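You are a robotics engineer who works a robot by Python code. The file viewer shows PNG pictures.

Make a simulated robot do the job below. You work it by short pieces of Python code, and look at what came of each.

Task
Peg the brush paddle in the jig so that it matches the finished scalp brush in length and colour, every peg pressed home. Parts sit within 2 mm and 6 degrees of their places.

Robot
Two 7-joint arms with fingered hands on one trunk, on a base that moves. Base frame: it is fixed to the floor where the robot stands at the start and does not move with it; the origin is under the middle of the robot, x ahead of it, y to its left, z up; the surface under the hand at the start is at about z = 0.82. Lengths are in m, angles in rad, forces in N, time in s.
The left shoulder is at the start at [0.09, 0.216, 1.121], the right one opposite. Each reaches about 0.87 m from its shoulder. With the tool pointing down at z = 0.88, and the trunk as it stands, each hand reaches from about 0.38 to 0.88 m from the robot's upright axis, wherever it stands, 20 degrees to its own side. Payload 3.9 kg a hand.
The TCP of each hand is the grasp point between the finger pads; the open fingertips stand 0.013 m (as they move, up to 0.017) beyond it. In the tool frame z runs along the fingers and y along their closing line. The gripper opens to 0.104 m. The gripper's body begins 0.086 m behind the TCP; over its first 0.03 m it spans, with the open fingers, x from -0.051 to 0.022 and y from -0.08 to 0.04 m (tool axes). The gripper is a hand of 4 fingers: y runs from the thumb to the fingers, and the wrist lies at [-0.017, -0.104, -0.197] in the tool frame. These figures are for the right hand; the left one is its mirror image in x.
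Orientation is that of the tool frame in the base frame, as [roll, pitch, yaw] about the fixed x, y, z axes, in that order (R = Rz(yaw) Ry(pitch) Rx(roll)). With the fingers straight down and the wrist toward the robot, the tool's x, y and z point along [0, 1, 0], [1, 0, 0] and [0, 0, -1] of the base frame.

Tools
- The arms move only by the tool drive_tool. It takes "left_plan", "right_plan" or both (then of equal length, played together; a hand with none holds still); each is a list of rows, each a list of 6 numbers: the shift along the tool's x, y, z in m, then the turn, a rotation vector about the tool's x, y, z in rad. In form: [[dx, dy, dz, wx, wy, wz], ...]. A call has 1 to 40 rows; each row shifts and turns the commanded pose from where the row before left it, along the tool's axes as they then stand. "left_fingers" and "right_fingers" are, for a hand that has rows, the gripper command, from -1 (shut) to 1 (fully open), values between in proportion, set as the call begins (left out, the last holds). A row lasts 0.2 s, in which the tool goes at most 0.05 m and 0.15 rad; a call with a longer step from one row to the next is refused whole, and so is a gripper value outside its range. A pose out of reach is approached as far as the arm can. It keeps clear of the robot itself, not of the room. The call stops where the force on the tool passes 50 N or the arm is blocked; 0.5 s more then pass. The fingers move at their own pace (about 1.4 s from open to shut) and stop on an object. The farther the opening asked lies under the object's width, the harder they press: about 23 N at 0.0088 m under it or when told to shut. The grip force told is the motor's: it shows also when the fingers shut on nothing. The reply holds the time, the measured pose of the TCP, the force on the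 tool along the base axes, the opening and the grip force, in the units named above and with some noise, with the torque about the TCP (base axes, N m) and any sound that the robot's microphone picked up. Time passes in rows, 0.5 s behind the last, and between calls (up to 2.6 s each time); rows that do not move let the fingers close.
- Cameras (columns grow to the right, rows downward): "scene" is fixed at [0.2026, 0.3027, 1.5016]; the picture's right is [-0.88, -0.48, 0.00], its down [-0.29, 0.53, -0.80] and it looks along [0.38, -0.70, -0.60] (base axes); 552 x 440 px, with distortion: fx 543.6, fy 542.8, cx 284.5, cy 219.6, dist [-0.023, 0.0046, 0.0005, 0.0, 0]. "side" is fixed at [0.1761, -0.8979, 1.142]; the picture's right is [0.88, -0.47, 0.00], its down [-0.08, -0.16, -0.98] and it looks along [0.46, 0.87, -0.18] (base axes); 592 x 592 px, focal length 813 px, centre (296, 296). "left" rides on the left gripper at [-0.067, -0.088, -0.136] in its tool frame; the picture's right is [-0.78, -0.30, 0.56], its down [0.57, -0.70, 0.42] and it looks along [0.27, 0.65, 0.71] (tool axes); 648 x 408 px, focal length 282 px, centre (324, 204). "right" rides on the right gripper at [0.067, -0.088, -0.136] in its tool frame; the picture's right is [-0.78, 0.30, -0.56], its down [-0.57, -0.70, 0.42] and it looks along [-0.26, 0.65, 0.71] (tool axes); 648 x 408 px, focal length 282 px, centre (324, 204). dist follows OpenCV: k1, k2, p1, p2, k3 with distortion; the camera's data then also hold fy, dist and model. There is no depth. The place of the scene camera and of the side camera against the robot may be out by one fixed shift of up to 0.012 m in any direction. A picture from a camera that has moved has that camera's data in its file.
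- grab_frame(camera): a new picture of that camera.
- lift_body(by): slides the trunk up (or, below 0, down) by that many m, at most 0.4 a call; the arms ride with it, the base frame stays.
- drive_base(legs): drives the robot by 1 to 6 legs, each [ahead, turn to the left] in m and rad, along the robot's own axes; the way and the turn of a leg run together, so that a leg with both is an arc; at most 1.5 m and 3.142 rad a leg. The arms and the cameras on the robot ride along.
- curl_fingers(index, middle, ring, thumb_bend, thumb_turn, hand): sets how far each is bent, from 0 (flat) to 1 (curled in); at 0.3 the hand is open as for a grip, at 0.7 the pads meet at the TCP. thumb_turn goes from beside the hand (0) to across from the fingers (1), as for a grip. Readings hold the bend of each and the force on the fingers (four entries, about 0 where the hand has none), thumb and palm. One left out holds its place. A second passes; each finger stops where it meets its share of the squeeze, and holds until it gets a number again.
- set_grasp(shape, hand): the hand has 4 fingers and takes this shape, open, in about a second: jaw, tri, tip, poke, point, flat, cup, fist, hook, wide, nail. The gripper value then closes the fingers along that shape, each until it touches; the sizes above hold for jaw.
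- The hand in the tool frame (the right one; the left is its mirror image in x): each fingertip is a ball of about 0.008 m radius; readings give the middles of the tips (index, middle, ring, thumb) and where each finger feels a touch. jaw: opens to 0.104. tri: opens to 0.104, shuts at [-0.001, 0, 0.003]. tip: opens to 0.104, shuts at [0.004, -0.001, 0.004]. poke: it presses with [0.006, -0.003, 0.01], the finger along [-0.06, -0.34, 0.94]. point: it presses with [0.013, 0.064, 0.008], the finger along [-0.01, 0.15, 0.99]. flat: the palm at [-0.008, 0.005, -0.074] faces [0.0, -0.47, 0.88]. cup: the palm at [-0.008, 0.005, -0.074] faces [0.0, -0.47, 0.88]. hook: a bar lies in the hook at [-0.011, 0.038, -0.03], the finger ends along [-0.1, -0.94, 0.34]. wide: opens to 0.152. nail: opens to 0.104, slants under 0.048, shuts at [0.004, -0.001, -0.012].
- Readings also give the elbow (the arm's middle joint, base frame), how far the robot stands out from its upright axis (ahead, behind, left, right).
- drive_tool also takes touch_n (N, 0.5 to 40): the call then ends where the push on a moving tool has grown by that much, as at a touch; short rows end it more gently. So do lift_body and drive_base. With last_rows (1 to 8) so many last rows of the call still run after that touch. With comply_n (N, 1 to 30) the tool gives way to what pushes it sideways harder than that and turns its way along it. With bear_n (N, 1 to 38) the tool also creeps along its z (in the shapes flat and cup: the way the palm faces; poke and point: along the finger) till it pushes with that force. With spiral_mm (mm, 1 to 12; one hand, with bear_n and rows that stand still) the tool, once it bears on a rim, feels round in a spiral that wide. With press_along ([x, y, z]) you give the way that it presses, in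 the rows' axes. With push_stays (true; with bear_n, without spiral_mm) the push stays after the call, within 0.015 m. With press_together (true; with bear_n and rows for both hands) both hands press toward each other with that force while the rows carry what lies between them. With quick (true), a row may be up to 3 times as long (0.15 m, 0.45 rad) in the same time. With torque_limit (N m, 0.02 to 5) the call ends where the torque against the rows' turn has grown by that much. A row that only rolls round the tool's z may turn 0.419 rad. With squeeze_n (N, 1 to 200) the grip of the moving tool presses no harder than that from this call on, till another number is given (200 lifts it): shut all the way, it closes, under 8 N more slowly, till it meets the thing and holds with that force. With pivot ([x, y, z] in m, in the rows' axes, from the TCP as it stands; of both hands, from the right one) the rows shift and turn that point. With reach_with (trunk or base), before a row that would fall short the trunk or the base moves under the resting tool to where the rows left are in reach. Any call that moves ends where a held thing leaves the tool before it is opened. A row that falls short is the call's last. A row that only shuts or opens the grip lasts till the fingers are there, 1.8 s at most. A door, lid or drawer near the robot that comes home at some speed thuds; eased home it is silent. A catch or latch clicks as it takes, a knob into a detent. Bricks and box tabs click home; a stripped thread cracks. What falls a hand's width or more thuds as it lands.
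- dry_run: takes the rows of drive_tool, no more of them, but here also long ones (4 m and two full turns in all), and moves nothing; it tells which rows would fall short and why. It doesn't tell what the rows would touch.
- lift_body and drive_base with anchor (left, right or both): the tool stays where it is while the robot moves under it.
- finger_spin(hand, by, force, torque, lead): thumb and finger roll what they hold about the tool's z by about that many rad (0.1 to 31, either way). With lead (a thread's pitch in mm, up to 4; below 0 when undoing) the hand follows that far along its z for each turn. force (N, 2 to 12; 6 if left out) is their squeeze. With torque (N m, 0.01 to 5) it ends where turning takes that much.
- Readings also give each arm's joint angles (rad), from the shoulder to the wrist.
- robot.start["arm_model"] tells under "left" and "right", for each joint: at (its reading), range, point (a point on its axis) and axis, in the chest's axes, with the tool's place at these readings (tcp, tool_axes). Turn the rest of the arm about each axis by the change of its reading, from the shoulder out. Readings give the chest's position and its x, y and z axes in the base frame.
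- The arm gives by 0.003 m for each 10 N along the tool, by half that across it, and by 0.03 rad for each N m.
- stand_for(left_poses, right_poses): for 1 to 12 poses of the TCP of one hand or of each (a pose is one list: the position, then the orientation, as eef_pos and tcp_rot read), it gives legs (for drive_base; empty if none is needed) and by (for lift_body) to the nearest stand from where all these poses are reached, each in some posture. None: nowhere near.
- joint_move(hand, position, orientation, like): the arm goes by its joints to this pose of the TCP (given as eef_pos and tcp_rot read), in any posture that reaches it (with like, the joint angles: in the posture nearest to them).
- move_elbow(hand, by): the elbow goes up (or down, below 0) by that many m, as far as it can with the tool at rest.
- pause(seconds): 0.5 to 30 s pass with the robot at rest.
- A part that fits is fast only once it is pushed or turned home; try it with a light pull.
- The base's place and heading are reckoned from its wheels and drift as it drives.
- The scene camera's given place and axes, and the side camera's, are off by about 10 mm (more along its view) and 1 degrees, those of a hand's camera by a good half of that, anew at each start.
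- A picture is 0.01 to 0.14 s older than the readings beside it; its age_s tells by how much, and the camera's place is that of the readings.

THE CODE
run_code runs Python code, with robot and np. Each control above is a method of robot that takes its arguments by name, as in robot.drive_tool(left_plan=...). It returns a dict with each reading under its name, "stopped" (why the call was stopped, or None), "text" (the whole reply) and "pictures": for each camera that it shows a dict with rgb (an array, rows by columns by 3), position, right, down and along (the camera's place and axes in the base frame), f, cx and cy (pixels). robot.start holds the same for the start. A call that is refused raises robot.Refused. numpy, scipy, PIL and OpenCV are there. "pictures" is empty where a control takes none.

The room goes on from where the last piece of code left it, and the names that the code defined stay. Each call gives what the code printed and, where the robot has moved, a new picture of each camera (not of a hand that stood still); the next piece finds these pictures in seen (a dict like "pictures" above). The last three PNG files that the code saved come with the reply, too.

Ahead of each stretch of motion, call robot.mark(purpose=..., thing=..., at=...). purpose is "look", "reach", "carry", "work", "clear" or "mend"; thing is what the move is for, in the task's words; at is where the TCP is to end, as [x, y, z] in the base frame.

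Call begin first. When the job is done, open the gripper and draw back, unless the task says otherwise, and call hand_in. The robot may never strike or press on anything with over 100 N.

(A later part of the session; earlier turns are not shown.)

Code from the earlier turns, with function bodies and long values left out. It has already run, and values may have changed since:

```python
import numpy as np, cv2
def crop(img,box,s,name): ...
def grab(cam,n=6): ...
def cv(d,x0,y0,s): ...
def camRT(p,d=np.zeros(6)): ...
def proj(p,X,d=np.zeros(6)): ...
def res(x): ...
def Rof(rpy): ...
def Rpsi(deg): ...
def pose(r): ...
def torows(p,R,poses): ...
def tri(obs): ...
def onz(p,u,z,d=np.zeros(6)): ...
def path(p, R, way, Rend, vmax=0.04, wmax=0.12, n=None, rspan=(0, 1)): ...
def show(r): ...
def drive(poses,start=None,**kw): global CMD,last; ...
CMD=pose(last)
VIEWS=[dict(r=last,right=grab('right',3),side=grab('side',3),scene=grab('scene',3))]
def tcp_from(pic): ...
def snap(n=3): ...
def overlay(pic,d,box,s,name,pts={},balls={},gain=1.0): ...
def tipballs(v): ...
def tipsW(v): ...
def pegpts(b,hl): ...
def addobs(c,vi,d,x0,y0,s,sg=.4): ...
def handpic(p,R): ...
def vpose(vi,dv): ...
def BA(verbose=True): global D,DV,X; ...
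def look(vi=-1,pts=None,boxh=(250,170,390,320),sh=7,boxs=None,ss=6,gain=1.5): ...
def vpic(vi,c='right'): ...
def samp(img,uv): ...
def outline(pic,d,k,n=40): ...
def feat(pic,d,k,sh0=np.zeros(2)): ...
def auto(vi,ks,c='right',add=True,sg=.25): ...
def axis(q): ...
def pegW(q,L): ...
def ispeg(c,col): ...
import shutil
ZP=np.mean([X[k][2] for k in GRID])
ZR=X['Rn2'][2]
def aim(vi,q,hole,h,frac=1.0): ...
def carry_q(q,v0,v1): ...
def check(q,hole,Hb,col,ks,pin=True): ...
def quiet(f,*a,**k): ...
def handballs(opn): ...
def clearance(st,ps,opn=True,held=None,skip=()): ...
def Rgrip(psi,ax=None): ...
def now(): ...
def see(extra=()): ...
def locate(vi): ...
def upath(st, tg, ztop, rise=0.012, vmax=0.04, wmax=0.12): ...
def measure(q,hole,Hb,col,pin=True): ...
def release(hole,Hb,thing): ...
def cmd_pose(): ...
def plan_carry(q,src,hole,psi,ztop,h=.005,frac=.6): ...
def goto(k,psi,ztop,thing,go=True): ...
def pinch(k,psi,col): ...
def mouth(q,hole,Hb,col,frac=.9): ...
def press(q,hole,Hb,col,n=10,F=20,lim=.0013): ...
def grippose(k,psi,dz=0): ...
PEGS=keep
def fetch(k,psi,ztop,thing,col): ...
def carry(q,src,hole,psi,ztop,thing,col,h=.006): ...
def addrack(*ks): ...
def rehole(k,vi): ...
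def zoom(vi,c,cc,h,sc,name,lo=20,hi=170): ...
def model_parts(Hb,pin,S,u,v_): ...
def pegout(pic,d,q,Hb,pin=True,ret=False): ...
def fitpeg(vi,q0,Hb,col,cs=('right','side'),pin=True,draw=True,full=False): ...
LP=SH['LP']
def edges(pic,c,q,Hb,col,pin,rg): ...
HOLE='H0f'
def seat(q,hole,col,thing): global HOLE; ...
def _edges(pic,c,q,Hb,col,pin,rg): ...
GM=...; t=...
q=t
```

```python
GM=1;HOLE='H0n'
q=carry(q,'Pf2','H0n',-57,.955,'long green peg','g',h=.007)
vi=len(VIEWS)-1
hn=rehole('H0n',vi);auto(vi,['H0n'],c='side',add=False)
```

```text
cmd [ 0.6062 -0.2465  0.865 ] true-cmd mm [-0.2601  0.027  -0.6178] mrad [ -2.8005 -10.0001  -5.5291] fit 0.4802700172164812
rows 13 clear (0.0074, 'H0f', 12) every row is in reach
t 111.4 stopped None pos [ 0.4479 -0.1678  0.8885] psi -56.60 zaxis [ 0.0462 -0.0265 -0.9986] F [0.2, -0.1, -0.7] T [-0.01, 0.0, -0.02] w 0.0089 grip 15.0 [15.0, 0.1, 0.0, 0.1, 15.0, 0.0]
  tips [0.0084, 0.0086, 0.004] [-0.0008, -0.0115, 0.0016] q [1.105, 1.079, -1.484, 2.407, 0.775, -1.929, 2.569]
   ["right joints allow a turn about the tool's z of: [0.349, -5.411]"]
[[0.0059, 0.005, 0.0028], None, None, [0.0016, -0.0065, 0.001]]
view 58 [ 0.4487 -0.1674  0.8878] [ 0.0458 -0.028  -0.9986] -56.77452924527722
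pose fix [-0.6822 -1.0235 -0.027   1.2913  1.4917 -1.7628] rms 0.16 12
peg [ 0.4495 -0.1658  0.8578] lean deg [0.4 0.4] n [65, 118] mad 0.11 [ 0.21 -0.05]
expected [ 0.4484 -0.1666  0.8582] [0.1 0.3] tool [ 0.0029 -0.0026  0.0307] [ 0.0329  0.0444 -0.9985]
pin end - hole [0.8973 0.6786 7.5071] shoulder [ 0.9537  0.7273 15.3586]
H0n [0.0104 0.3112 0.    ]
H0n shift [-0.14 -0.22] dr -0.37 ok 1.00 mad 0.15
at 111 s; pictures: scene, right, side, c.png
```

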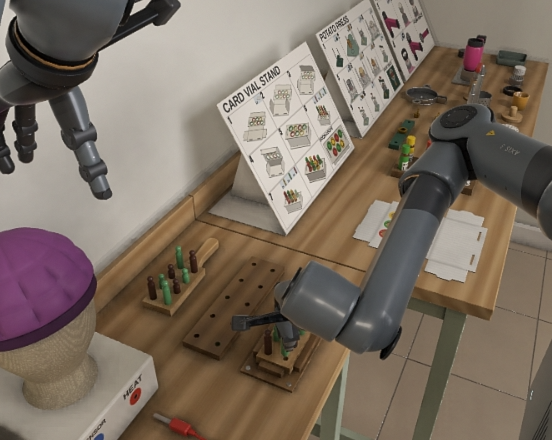

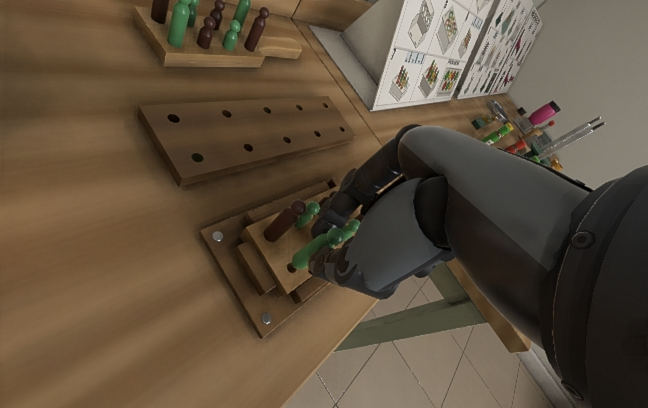

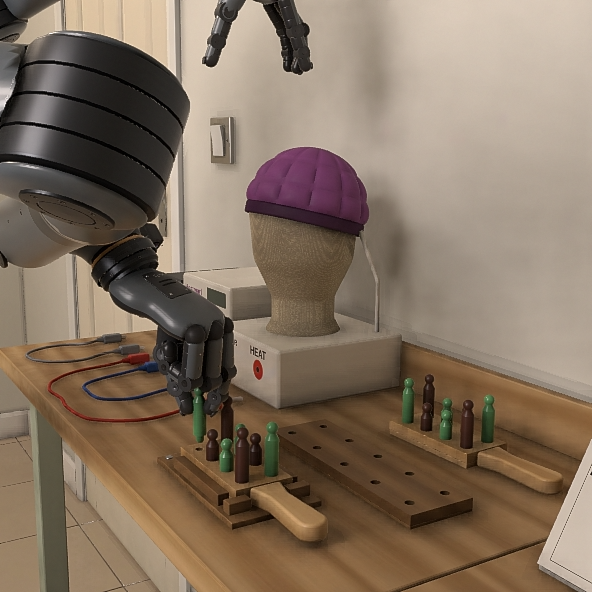

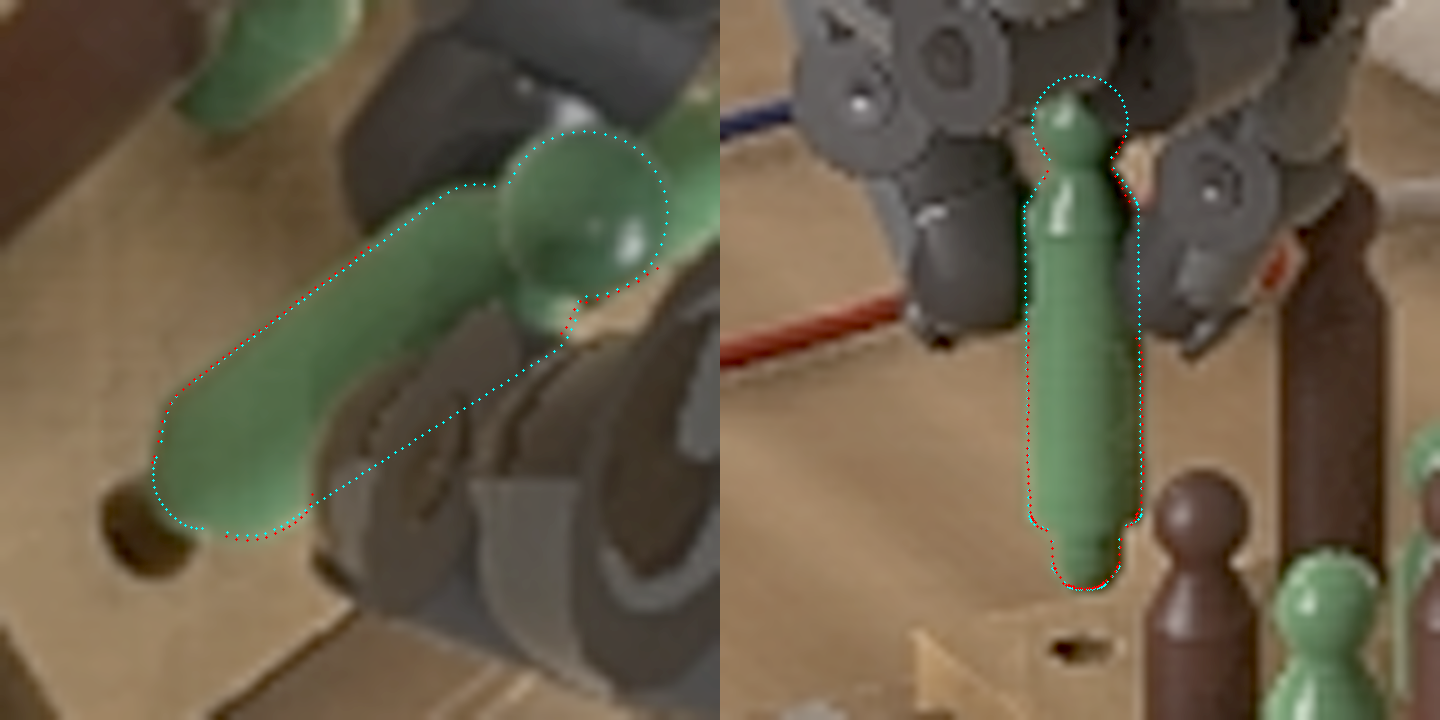

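```python
X['H0n']=X['H0n']+.7*(hn-X['H0n'])
q=seat(q,'H0n','g','long green peg')
```

```text
clear (0.0068, 'H0f', 2)
t 112.2 stopped None pos [ 0.4445 -0.1699  0.8805] psi -56.86 zaxis [ 0.0536 -0.0217 -0.9983] F [0.8, 0.8, 0.8] T [0.03, 0.01, -0.01] w 0.0089 grip 14.9 [15.2, 0.0, 0.0, 0.0, 15.4, 0.0]
  tips [0.0074, 0.0099, 0.0035] [-0.0008, -0.0115, 0.0016] q [1.089, 1.082, -1.501, 2.409, 0.742, -1.918, 2.58]
   ["right joints allow a turn about the tool's z of: [0.349, -5.585]"]
view 59 [ 0.4443 -0.1695  0.882 ] [ 0.0528 -0.023  -0.9983] -56.76382047360714
pose fix [-0.1785 -0.4829  0.568  -0.0114  0.0564 -0.1413] rms 0.13 10
peg [ 0.4468 -0.1676  0.8506] lean deg [ 0.4 -0.4] n [64, 83] mad 0.13 [ 0.19 -0.01]
expected [ 0.4469 -0.1673  0.8504] [-0.1  0.1] tool [ 0.0026 -0.0024  0.0305] [ 0.0341  0.0573 -0.9978]
pin end - hole [-1.8656 -1.2096  0.3242] shoulder [-1.8157 -1.2688  8.1757]
NOT PRESSED
at 112 s; pictures: scene, right, side, c.png, a.png
```

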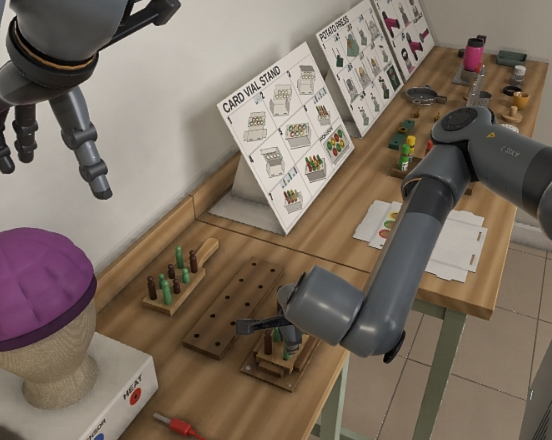

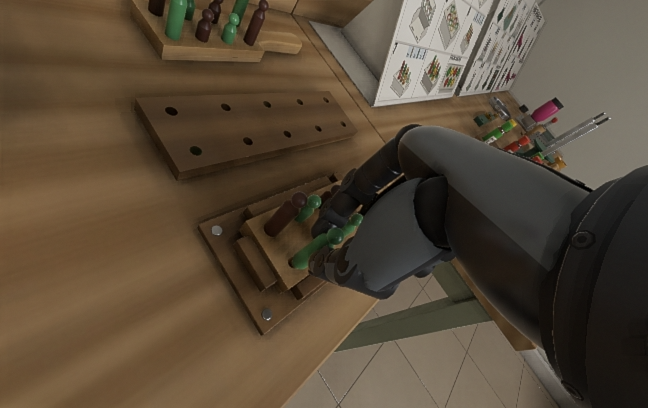

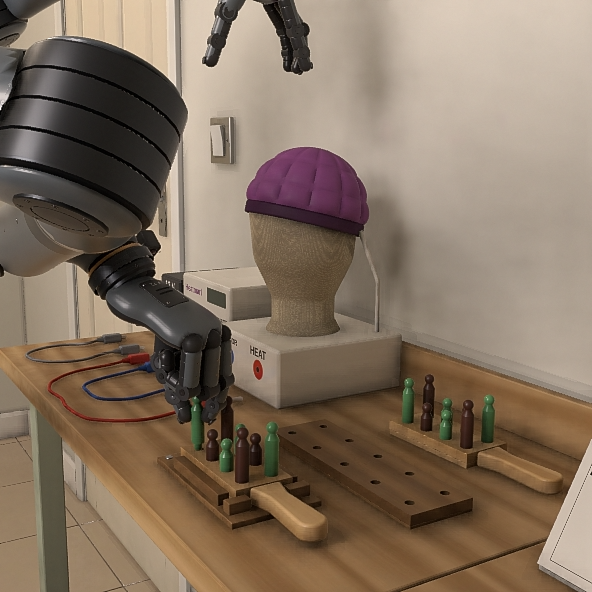

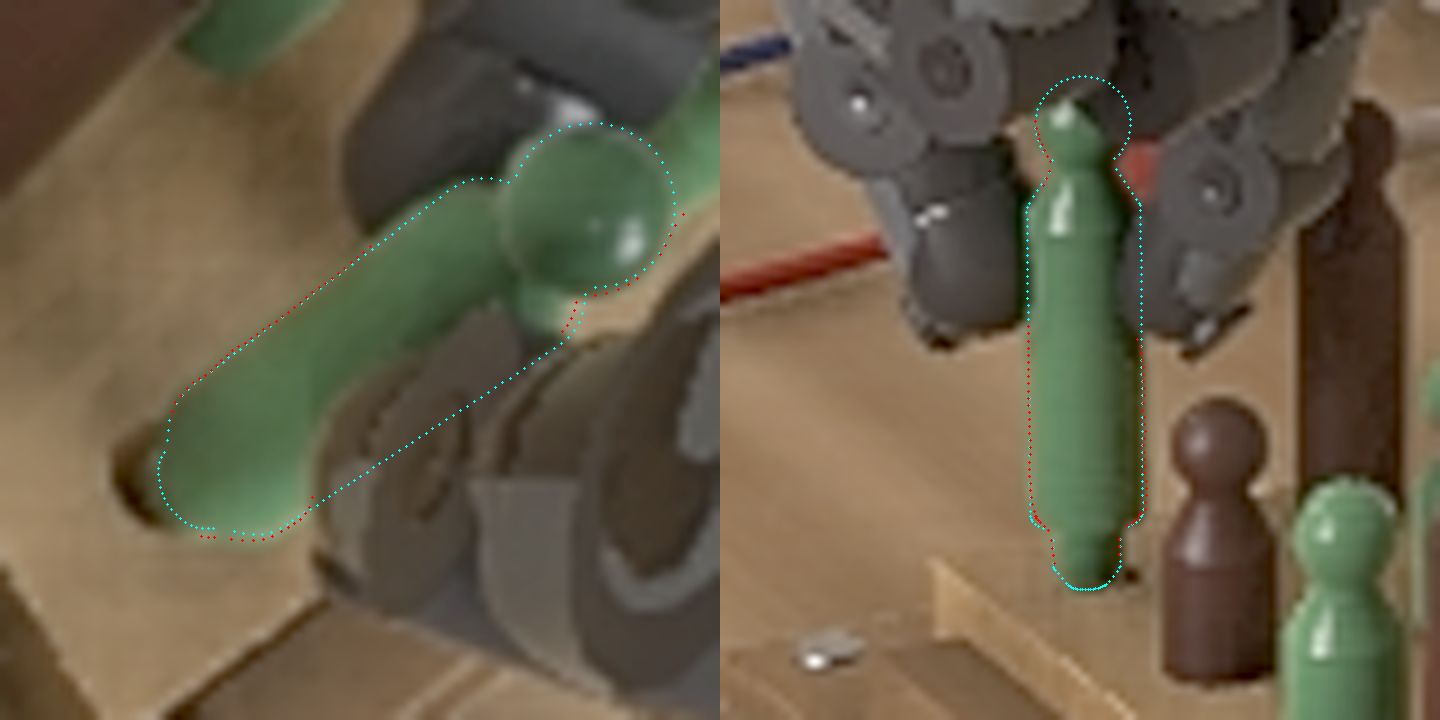

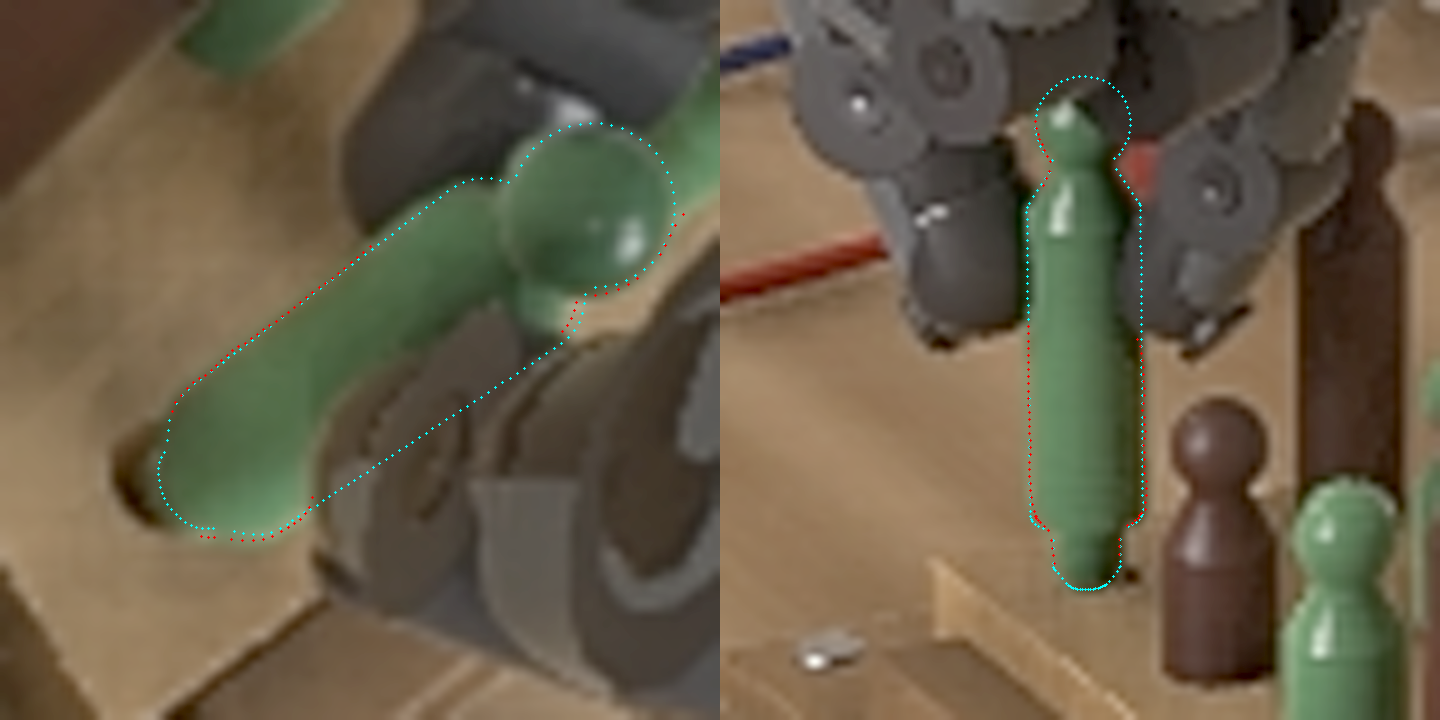

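```python
cmd_pose()
st=now();e=pegW(q,np.array([[0,0,-LP]]))[0]-X['H0n']
HOLE='H0n'
drive([(st[0]+np.r_[-.8*e[:2],.0002],st[1])],start=st)
q=measure(q,'H0n',.035,'g');shutil.copy('c.png','a.png');cmd_pose();HOLE=None
q=press(q,'H0n',.035,'g',lim=.0009)
```

```text
cmd [ 0.4468 -0.1694  0.8798] true-cmd mm [-2.4649 -1.0217  1.2558] mrad [-7.4211  1.9803  1.4217] fit 0.43517209850700644
t 112.6 stopped None pos [ 0.4465 -0.169   0.8818] psi -56.86 zaxis [ 0.0536 -0.0217 -0.9983] F [0.9, -1.0, 0.6] T [-0.01, 0.0, -0.02] w 0.0089 grip 15.5 [15.5, 0.1, 0.0, 0.1, 15.1, 0.0]
  tips [0.0074, 0.0099, 0.0035] [-0.0008, -0.0115, 0.0016] q [1.091, 1.073, -1.499, 2.402, 0.745, -1.92, 2.578]
   ["right joints allow a turn about the tool's z of: [0.349, -5.585]"]
view 60 [ 0.446  -0.168   0.8814] [ 0.0533 -0.022  -0.9983] -56.79372818442277
pose fix [-0.2264  0.3316 -0.5833 -0.0734  1.2057 -1.2047] rms 0.12 10
peg [ 0.4488 -0.1663  0.8505] lean deg [0.2 1.1] n [59, 85] mad 0.11 [ 0.19 -0.05]
expected [ 0.4487 -0.1659  0.8508] [ 0.4 -0.4] tool [ 0.0024 -0.002   0.0307] [ 0.0444  0.0328 -0.9985]
pin end - hole [ 0.2243 -0.1362  0.2562] shoulder [0.2456 0.0103 8.1066]
cmd [ 0.4481 -0.1684  0.88  ] true-cmd mm [-1.8003 -0.2844  1.2365] mrad [-7.1489  2.3432 -0.1297] fit 0.4466911100916634
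t 114.8 stopped None pos [ 0.4477 -0.1677  0.8703] psi -57.03 zaxis [ 0.0706 -0.0132 -0.9974] F [-0.5, -2.0, 19.8] T [0.02, -0.04, -0.07] w 0.0098 grip 15.3 [17.2, 0.1, 0.0, 0.0, 16.9, 0.0]
  tips [0.0076, 0.0084, 0.0035] [-0.0018, -0.0106, 0.0017] q [1.068, 1.063, -1.517, 2.381, 0.7, -1.897, 2.587]
   ["right joints allow a turn about the tool's z of: [0.349, -1.92]", 'heard: snap']
[[0.0055, 0.0048, 0.0025], None, None, [0.0002, -0.0061, 0.002]] [-0.55, -0.81, 14.31]
view 61 [ 0.4472 -0.1666  0.8701] [ 0.0692 -0.0136 -0.9975] -56.94657108422982
pose fix [-0.3826  0.0485  0.2854  0.2508  0.9216  0.5109] rms 0.20 11
peg [ 0.4488 -0.1661  0.8424] lean deg [0.6 1. ] n [71, 72] mad 0.12 [ 0.23 -0.14]
expected [ 0.4504 -0.165   0.84  ] [-0.8  0.6] tool [ 0.0006 -0.0019  0.0282] [ 0.0701  0.0401 -0.9967]
pin end - hole [ 0.1373  0.0638 -7.9375] shoulder [ 0.2239  0.2012 -0.0874]
at 115 s; pictures: scene, right, side, a.png, c.png
```

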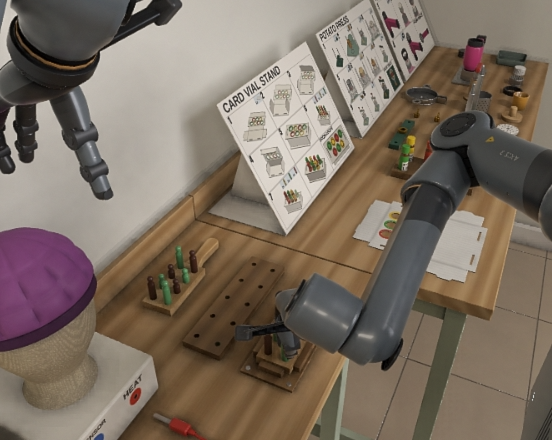

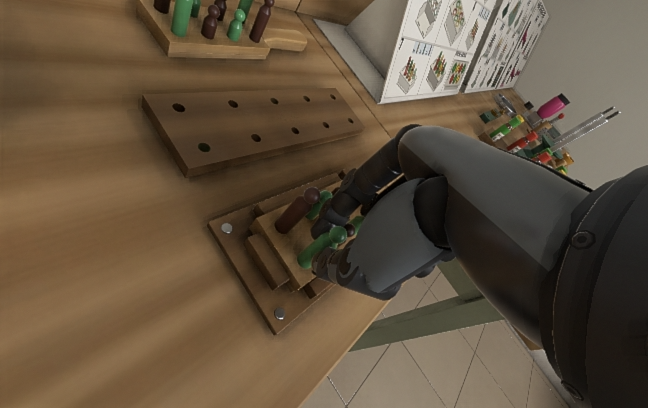

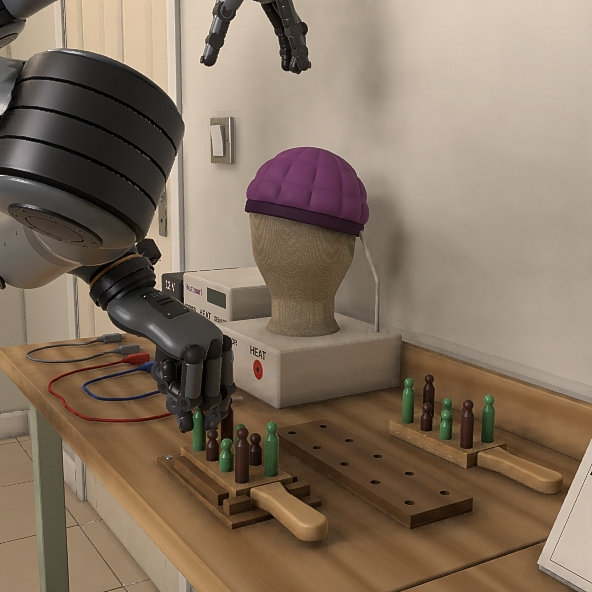

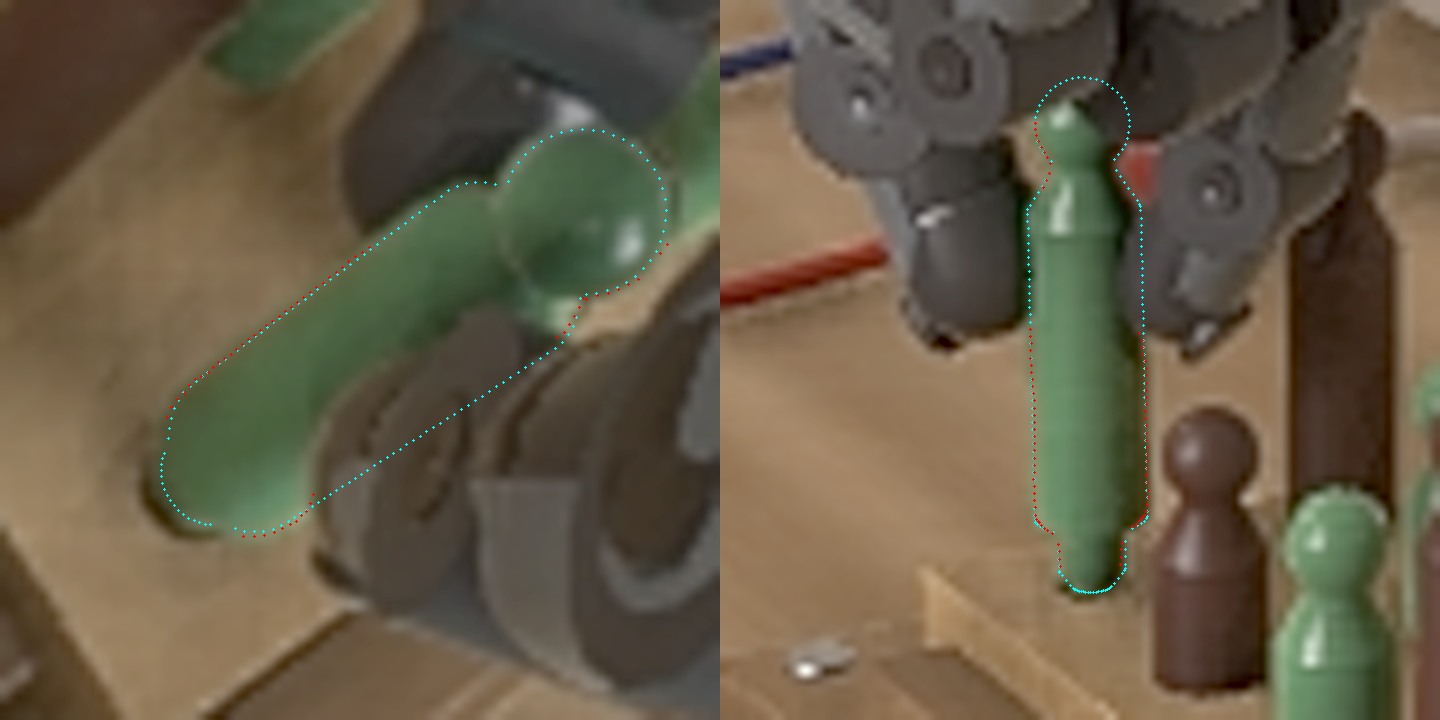

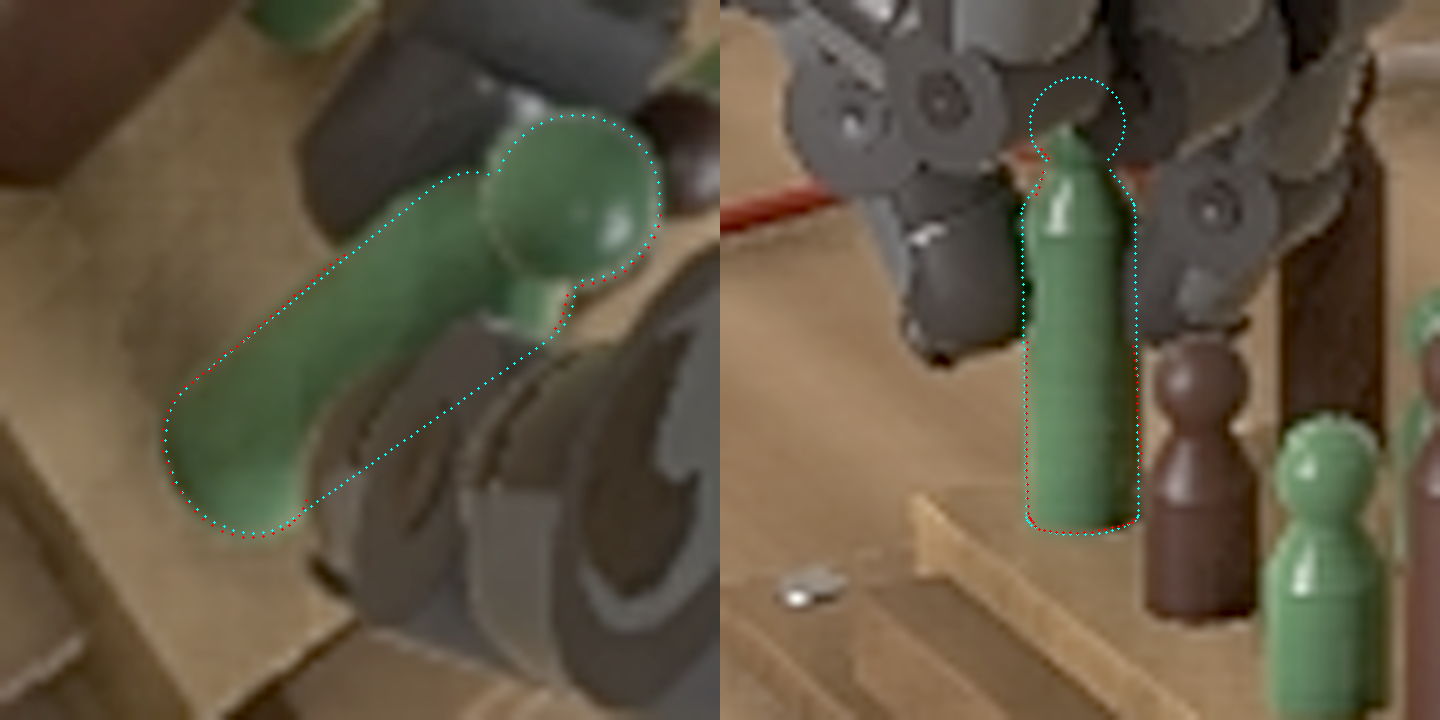

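```python
release('H0n',.035,'long green peg')
st=cmd_pose();pn,Rn=now()
end=np.array([.47,-.31,1.02])
robot.mark(purpose="clear",thing="brush paddle",at=end.tolist())
ps=[(pn+[0,0,h],st[1]) for h in(.005,.018,.04,.065)]
print(clearance((pn,Rn),ps))
drive(ps,start=st)
st=CMD
ps=path(*st,[st[0]+[0,0,.06],end],Rpsi(-20),n=9)
print(robot.dry_run(right_plan=torows(*st,ps))['text'].split('\n')[0])
drive(ps,start=st,right_fingers=1)
vi=see()
crop(VIEWS[vi]['scene']['rgb'],(130,220,350,400),5,'a.png')
crop(VIEWS[vi]['side']['rgb'],(140,360,580,560),3,'b.png')
```

```text
t 117.2 stopped None pos [ 0.4491 -0.1683  0.873 ] psi -57.03 zaxis [ 0.0706 -0.0132 -0.9974] F [0.4, -0.5, -0.3] T [0.0, -0.03, 0.0] w 0.0231 grip 0.1 [0.0, 0.0, 0.1, 0.0, 0.0, 0.0]
  tips [0.0068, 0.0183, 0.0051] [0.0001, -0.0196, 0.0029] q [1.07, 1.065, -1.511, 2.386, 0.702, -1.902, 2.587]
   ["right joints allow a turn about the tool's z of: [0.349, -1.92]"]
view 62 [ 0.4475 -0.1664  0.8724] [ 0.0707 -0.0126 -0.9974] -56.98494686062407
pose fix [-0.4084  0.7264 -0.9475  0.4463  0.7664  0.7413] rms 0.11 10
cmd [ 0.4469 -0.1683  0.8606] true-cmd mm [ 1.7974  0.7355 11.4118] mrad [  1.174  -14.2296  -0.2469] fit 0.5334558779313529
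(0.0053, 'H1f', 0)
t 118.5 stopped None pos [ 0.4467 -0.1684  0.938 ] psi -56.87 zaxis [ 0.0561 -0.0201 -0.9982] F [0.3, -0.2, 0.0] T [-0.05, -0.03, 0.03] w 0.0239 grip 0.1 [0.0, 0.1, 0.1, 0.0, 0.1, 0.0]
  tips [0.0068, 0.0183, 0.0051] [0.0001, -0.0196, 0.0029] q [1.141, 1.122, -1.368, 2.47, 0.885, -1.991, 2.545]
   ["right joints allow a turn about the tool's z of: [0.349, -5.411]"]
right hand would fall short: row 3, 4, 5, 6, 7, 8, 9 (row 3: joint 4, 6 at its end (1 is at the shoulder); short by 0.018 m and 0.07 rad; another posture of the arm reaches the last pose; with reach_with the robot looks for a place from which the rows are in reach)
t 119.5 stopped None pos [ 0.4511 -0.1758  0.9624] psi -51.39 zaxis [ 0.046  -0.0126 -0.9989] F [0.2, 0.1, 0.6] T [0.01, 0.0, 0.0] w 0.0959 grip 0.0 [0.0, 0.0, 0.0, 0.1, 0.0, 0.1]
  tips [0.0123, 0.0572, 0.0031] [0.0004, -0.056, 0.0021] q [1.065, 1.176, -1.203, 2.513, 0.88, -2.005, 2.367]
   ['right hand out of reach, approached as far as the arm can: row 3 (row 3: joint 4, 6 at its end (1 is at the shoulder); short by 0.02 m and 0.07 rad)', "right joints allow a turn about the tool's z of: [0.524, 0.0]"]
view 63 [ 0.4508 -0.1737  0.9635] [ 0.0462 -0.0159 -0.9988] -51.403928035222094
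pose fix [-0.023   0.0094 -0.2639 -0.328   1.7837 -1.8178] rms 0.18 12
at 120 s; pictures: scene, right, side, a.png, b.png
```

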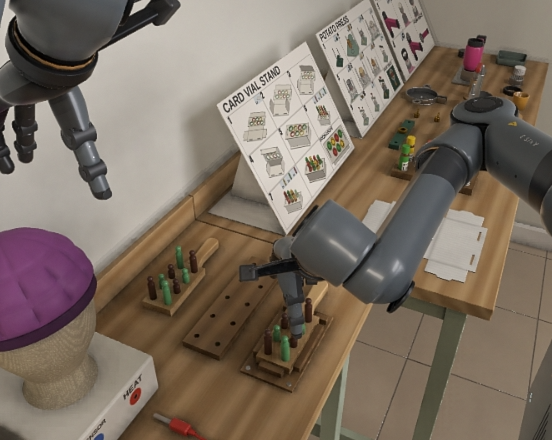

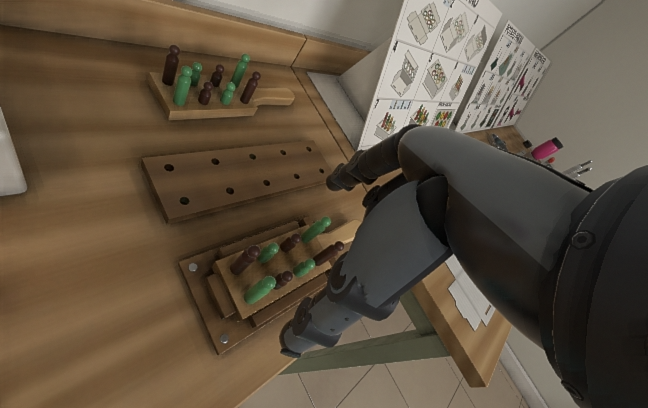

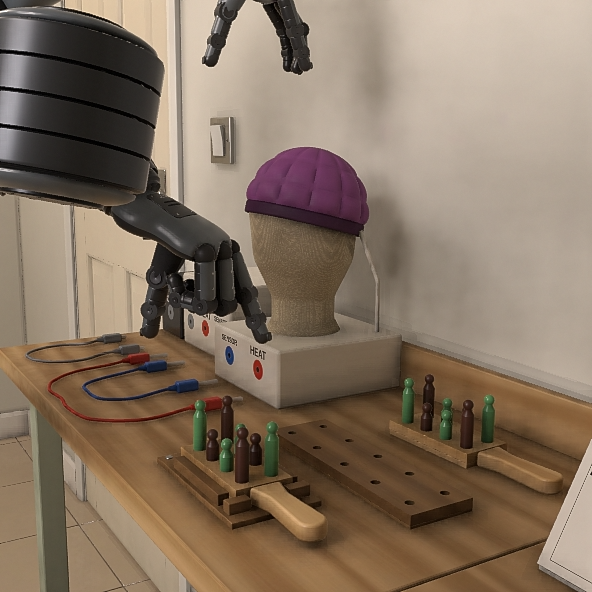

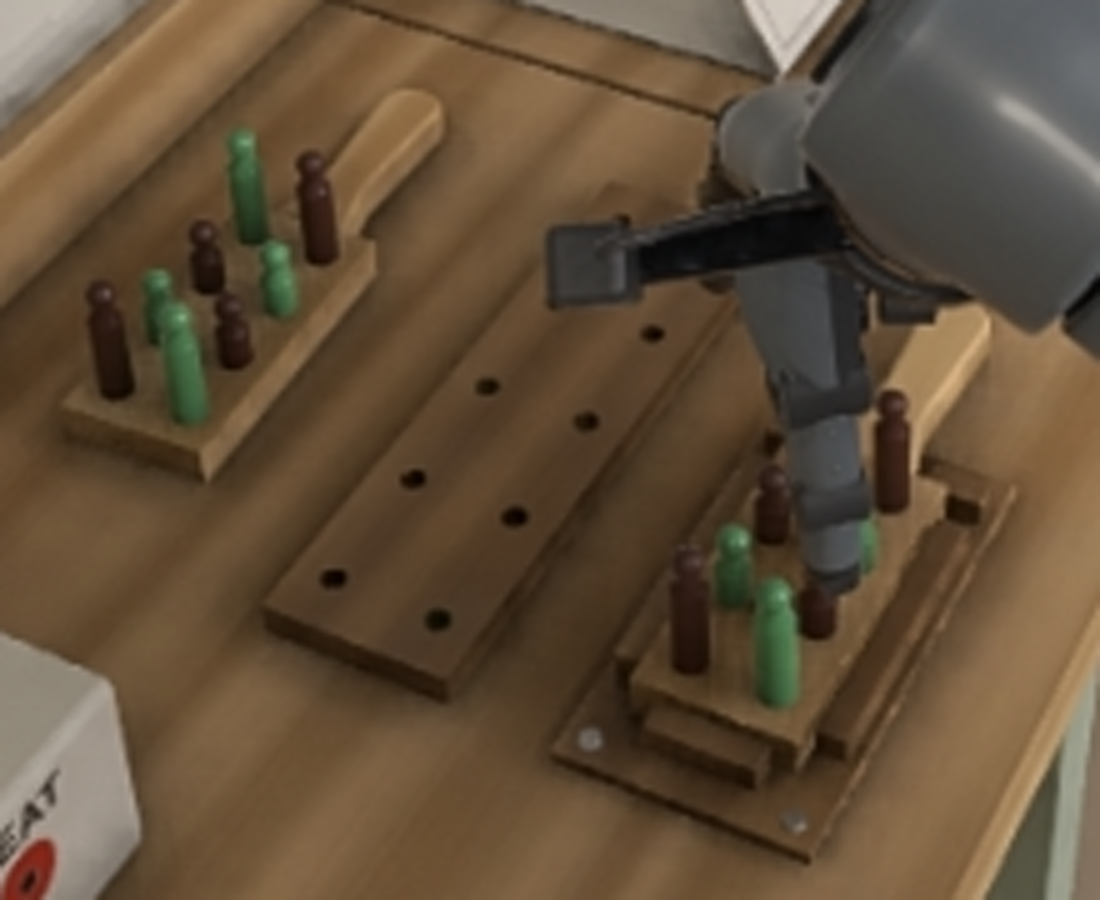

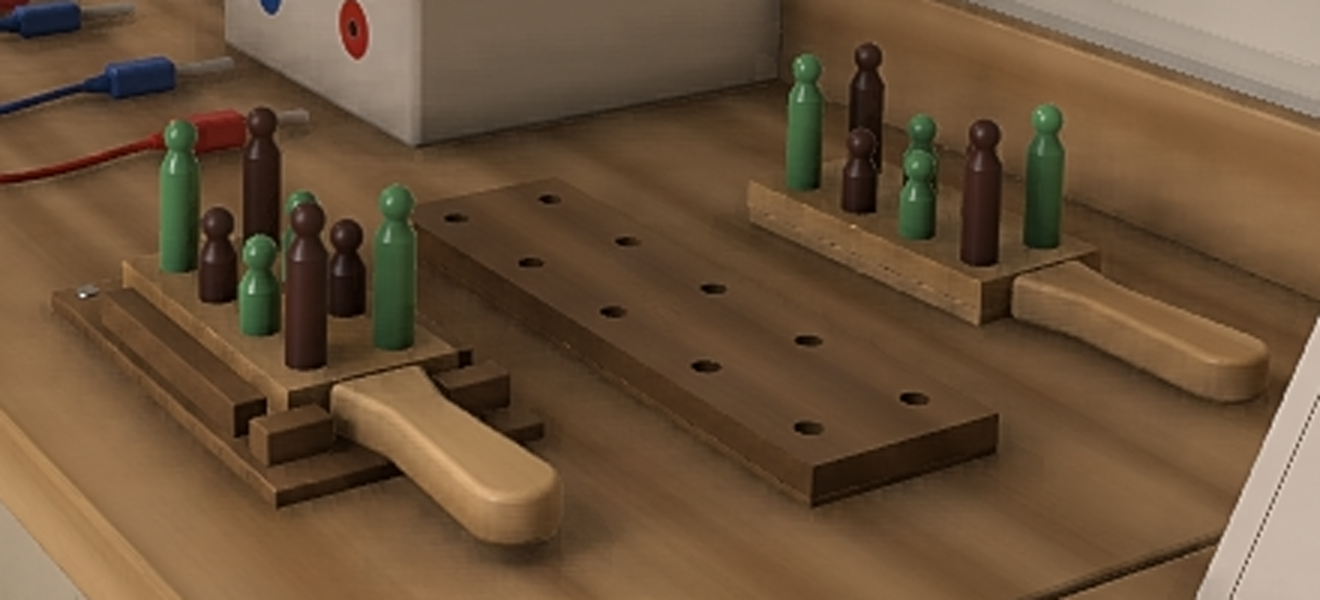

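```python
HOLE=None
for k,hb,c in[('H0n',.035,'g'),('H0f',.035,'b'),('H1n',.015,'b'),('H1f',.015,'g'),('H2n',.015,'g'),('H2f',.015,'b'),('H3n',.035,'b'),('H3f',.035,'g')]:
    t=quiet(fitpeg,vi,np.r_[X[k],0,0],hb,c,pin=False,draw=False);print(k,c,'shoulder-hole mm',((t[:3]-X[k])*1000).round(1),'lean',np.degrees(t[3:]).round(1))
pts={k+'b':X[k]+[0,0,PEGS[k][2]+.0095] for k in PEGS if k[0]=='H'}
overlay(vpic(vi),D['right'],(200,195,370,335),7,'a.png',pts,{},1.4)
overlay(vpic(vi,'side'),D['side'],(170,385,310,500),8,'b.png',pts,{},1.4)
robot.mark(purpose="clear",thing="brush paddle",at=[0.451,-0.176,1.06])
last=robot.lift_body(by=0.10);show(last)
```

```text
H0n g shoulder-hole mm [0.6 0.2 0.2] lean [2.  0.7]
H0f b shoulder-hole mm [ 0.6  0.2 -0.2] lean [1.  0.1]
H1n b shoulder-hole mm [0.2 0.3 0.2] lean [0.7 0.2]
H1f g shoulder-hole mm [0.1 0.8 0.4] lean [-0.2 -0.8]
H2n g shoulder-hole mm [0.5 0.2 0.3] lean [-0.   0.5]
H2f b shoulder-hole mm [ 0.   0.7 -0. ] lean [1.  0.1]
H3n b shoulder-hole mm [ 0.4 -0.2  0.2] lean [1.6 1. ]
H3f g shoulder-hole mm [0.6 0.3 0.2] lean [ 1.  -0.2]
t 121.5 stopped None pos [ 0.4508 -0.1763  1.0617] psi -51.44 zaxis [ 0.0434 -0.016  -0.9989] F [-0.1, 0.3, -0.1] T [-0.02, 0.01, 0.01] w 0.0957 grip 0.1 [0.1, 0.1, 0.0, 0.1, 0.1, 0.1]
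  tips [0.0123, 0.0572, 0.0031] [0.0, -0.0596, 0.0014] q [1.045, 1.169, -1.194, 2.508, 0.864, -2.011, 2.36]
at 121 s; pictures: scene, right, left, side, a.png, b.png
```

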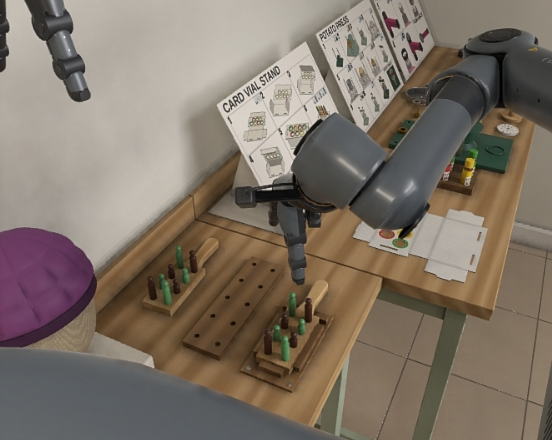

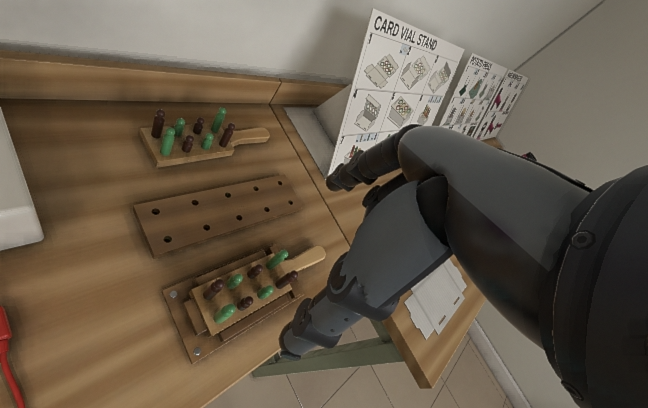

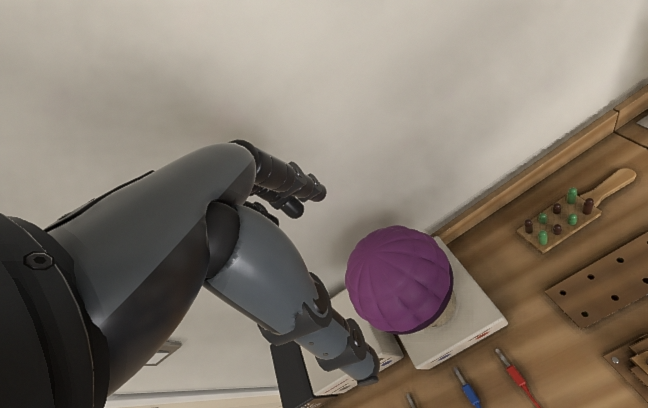

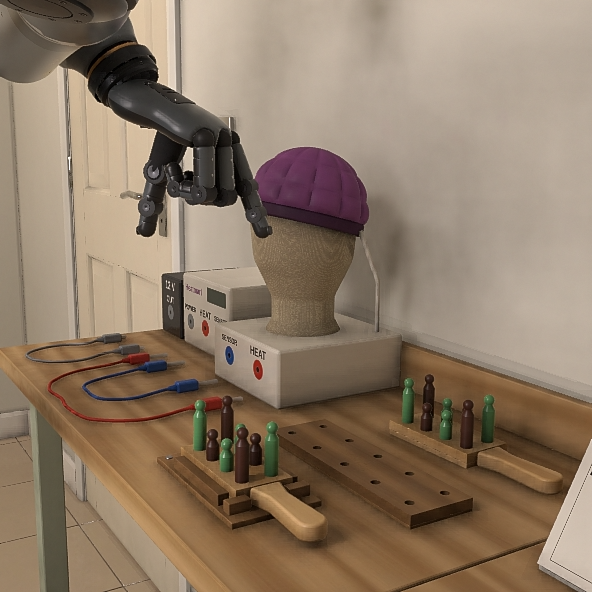

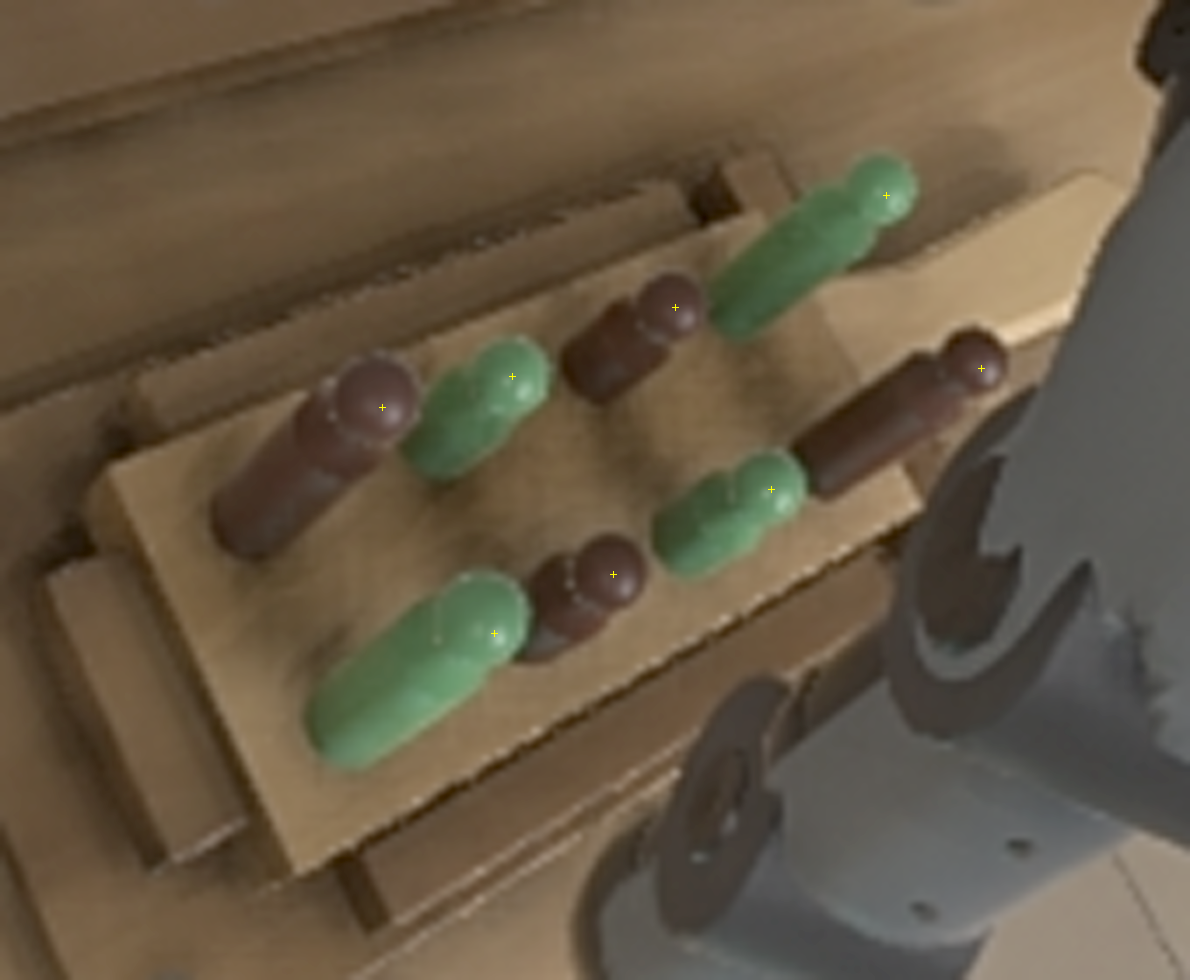

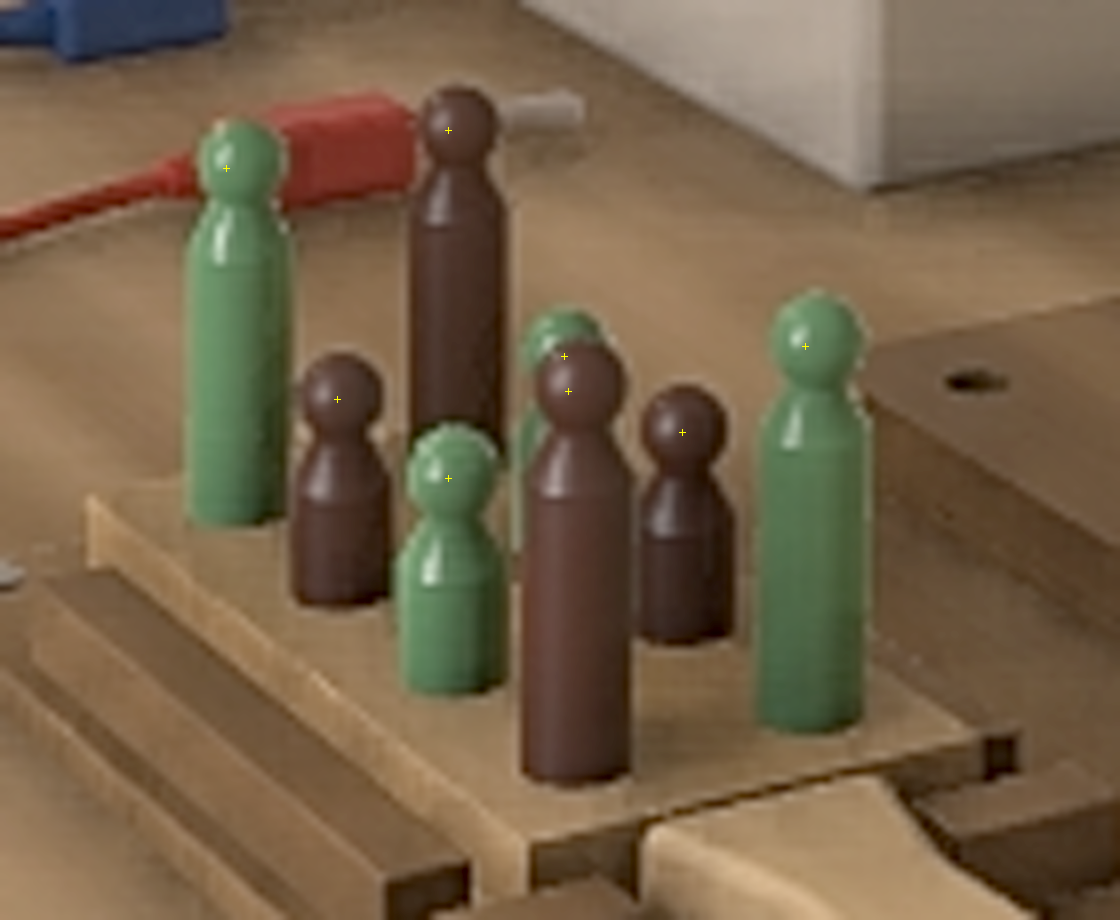

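Request:
hand_in()

```text
Handed in.
```

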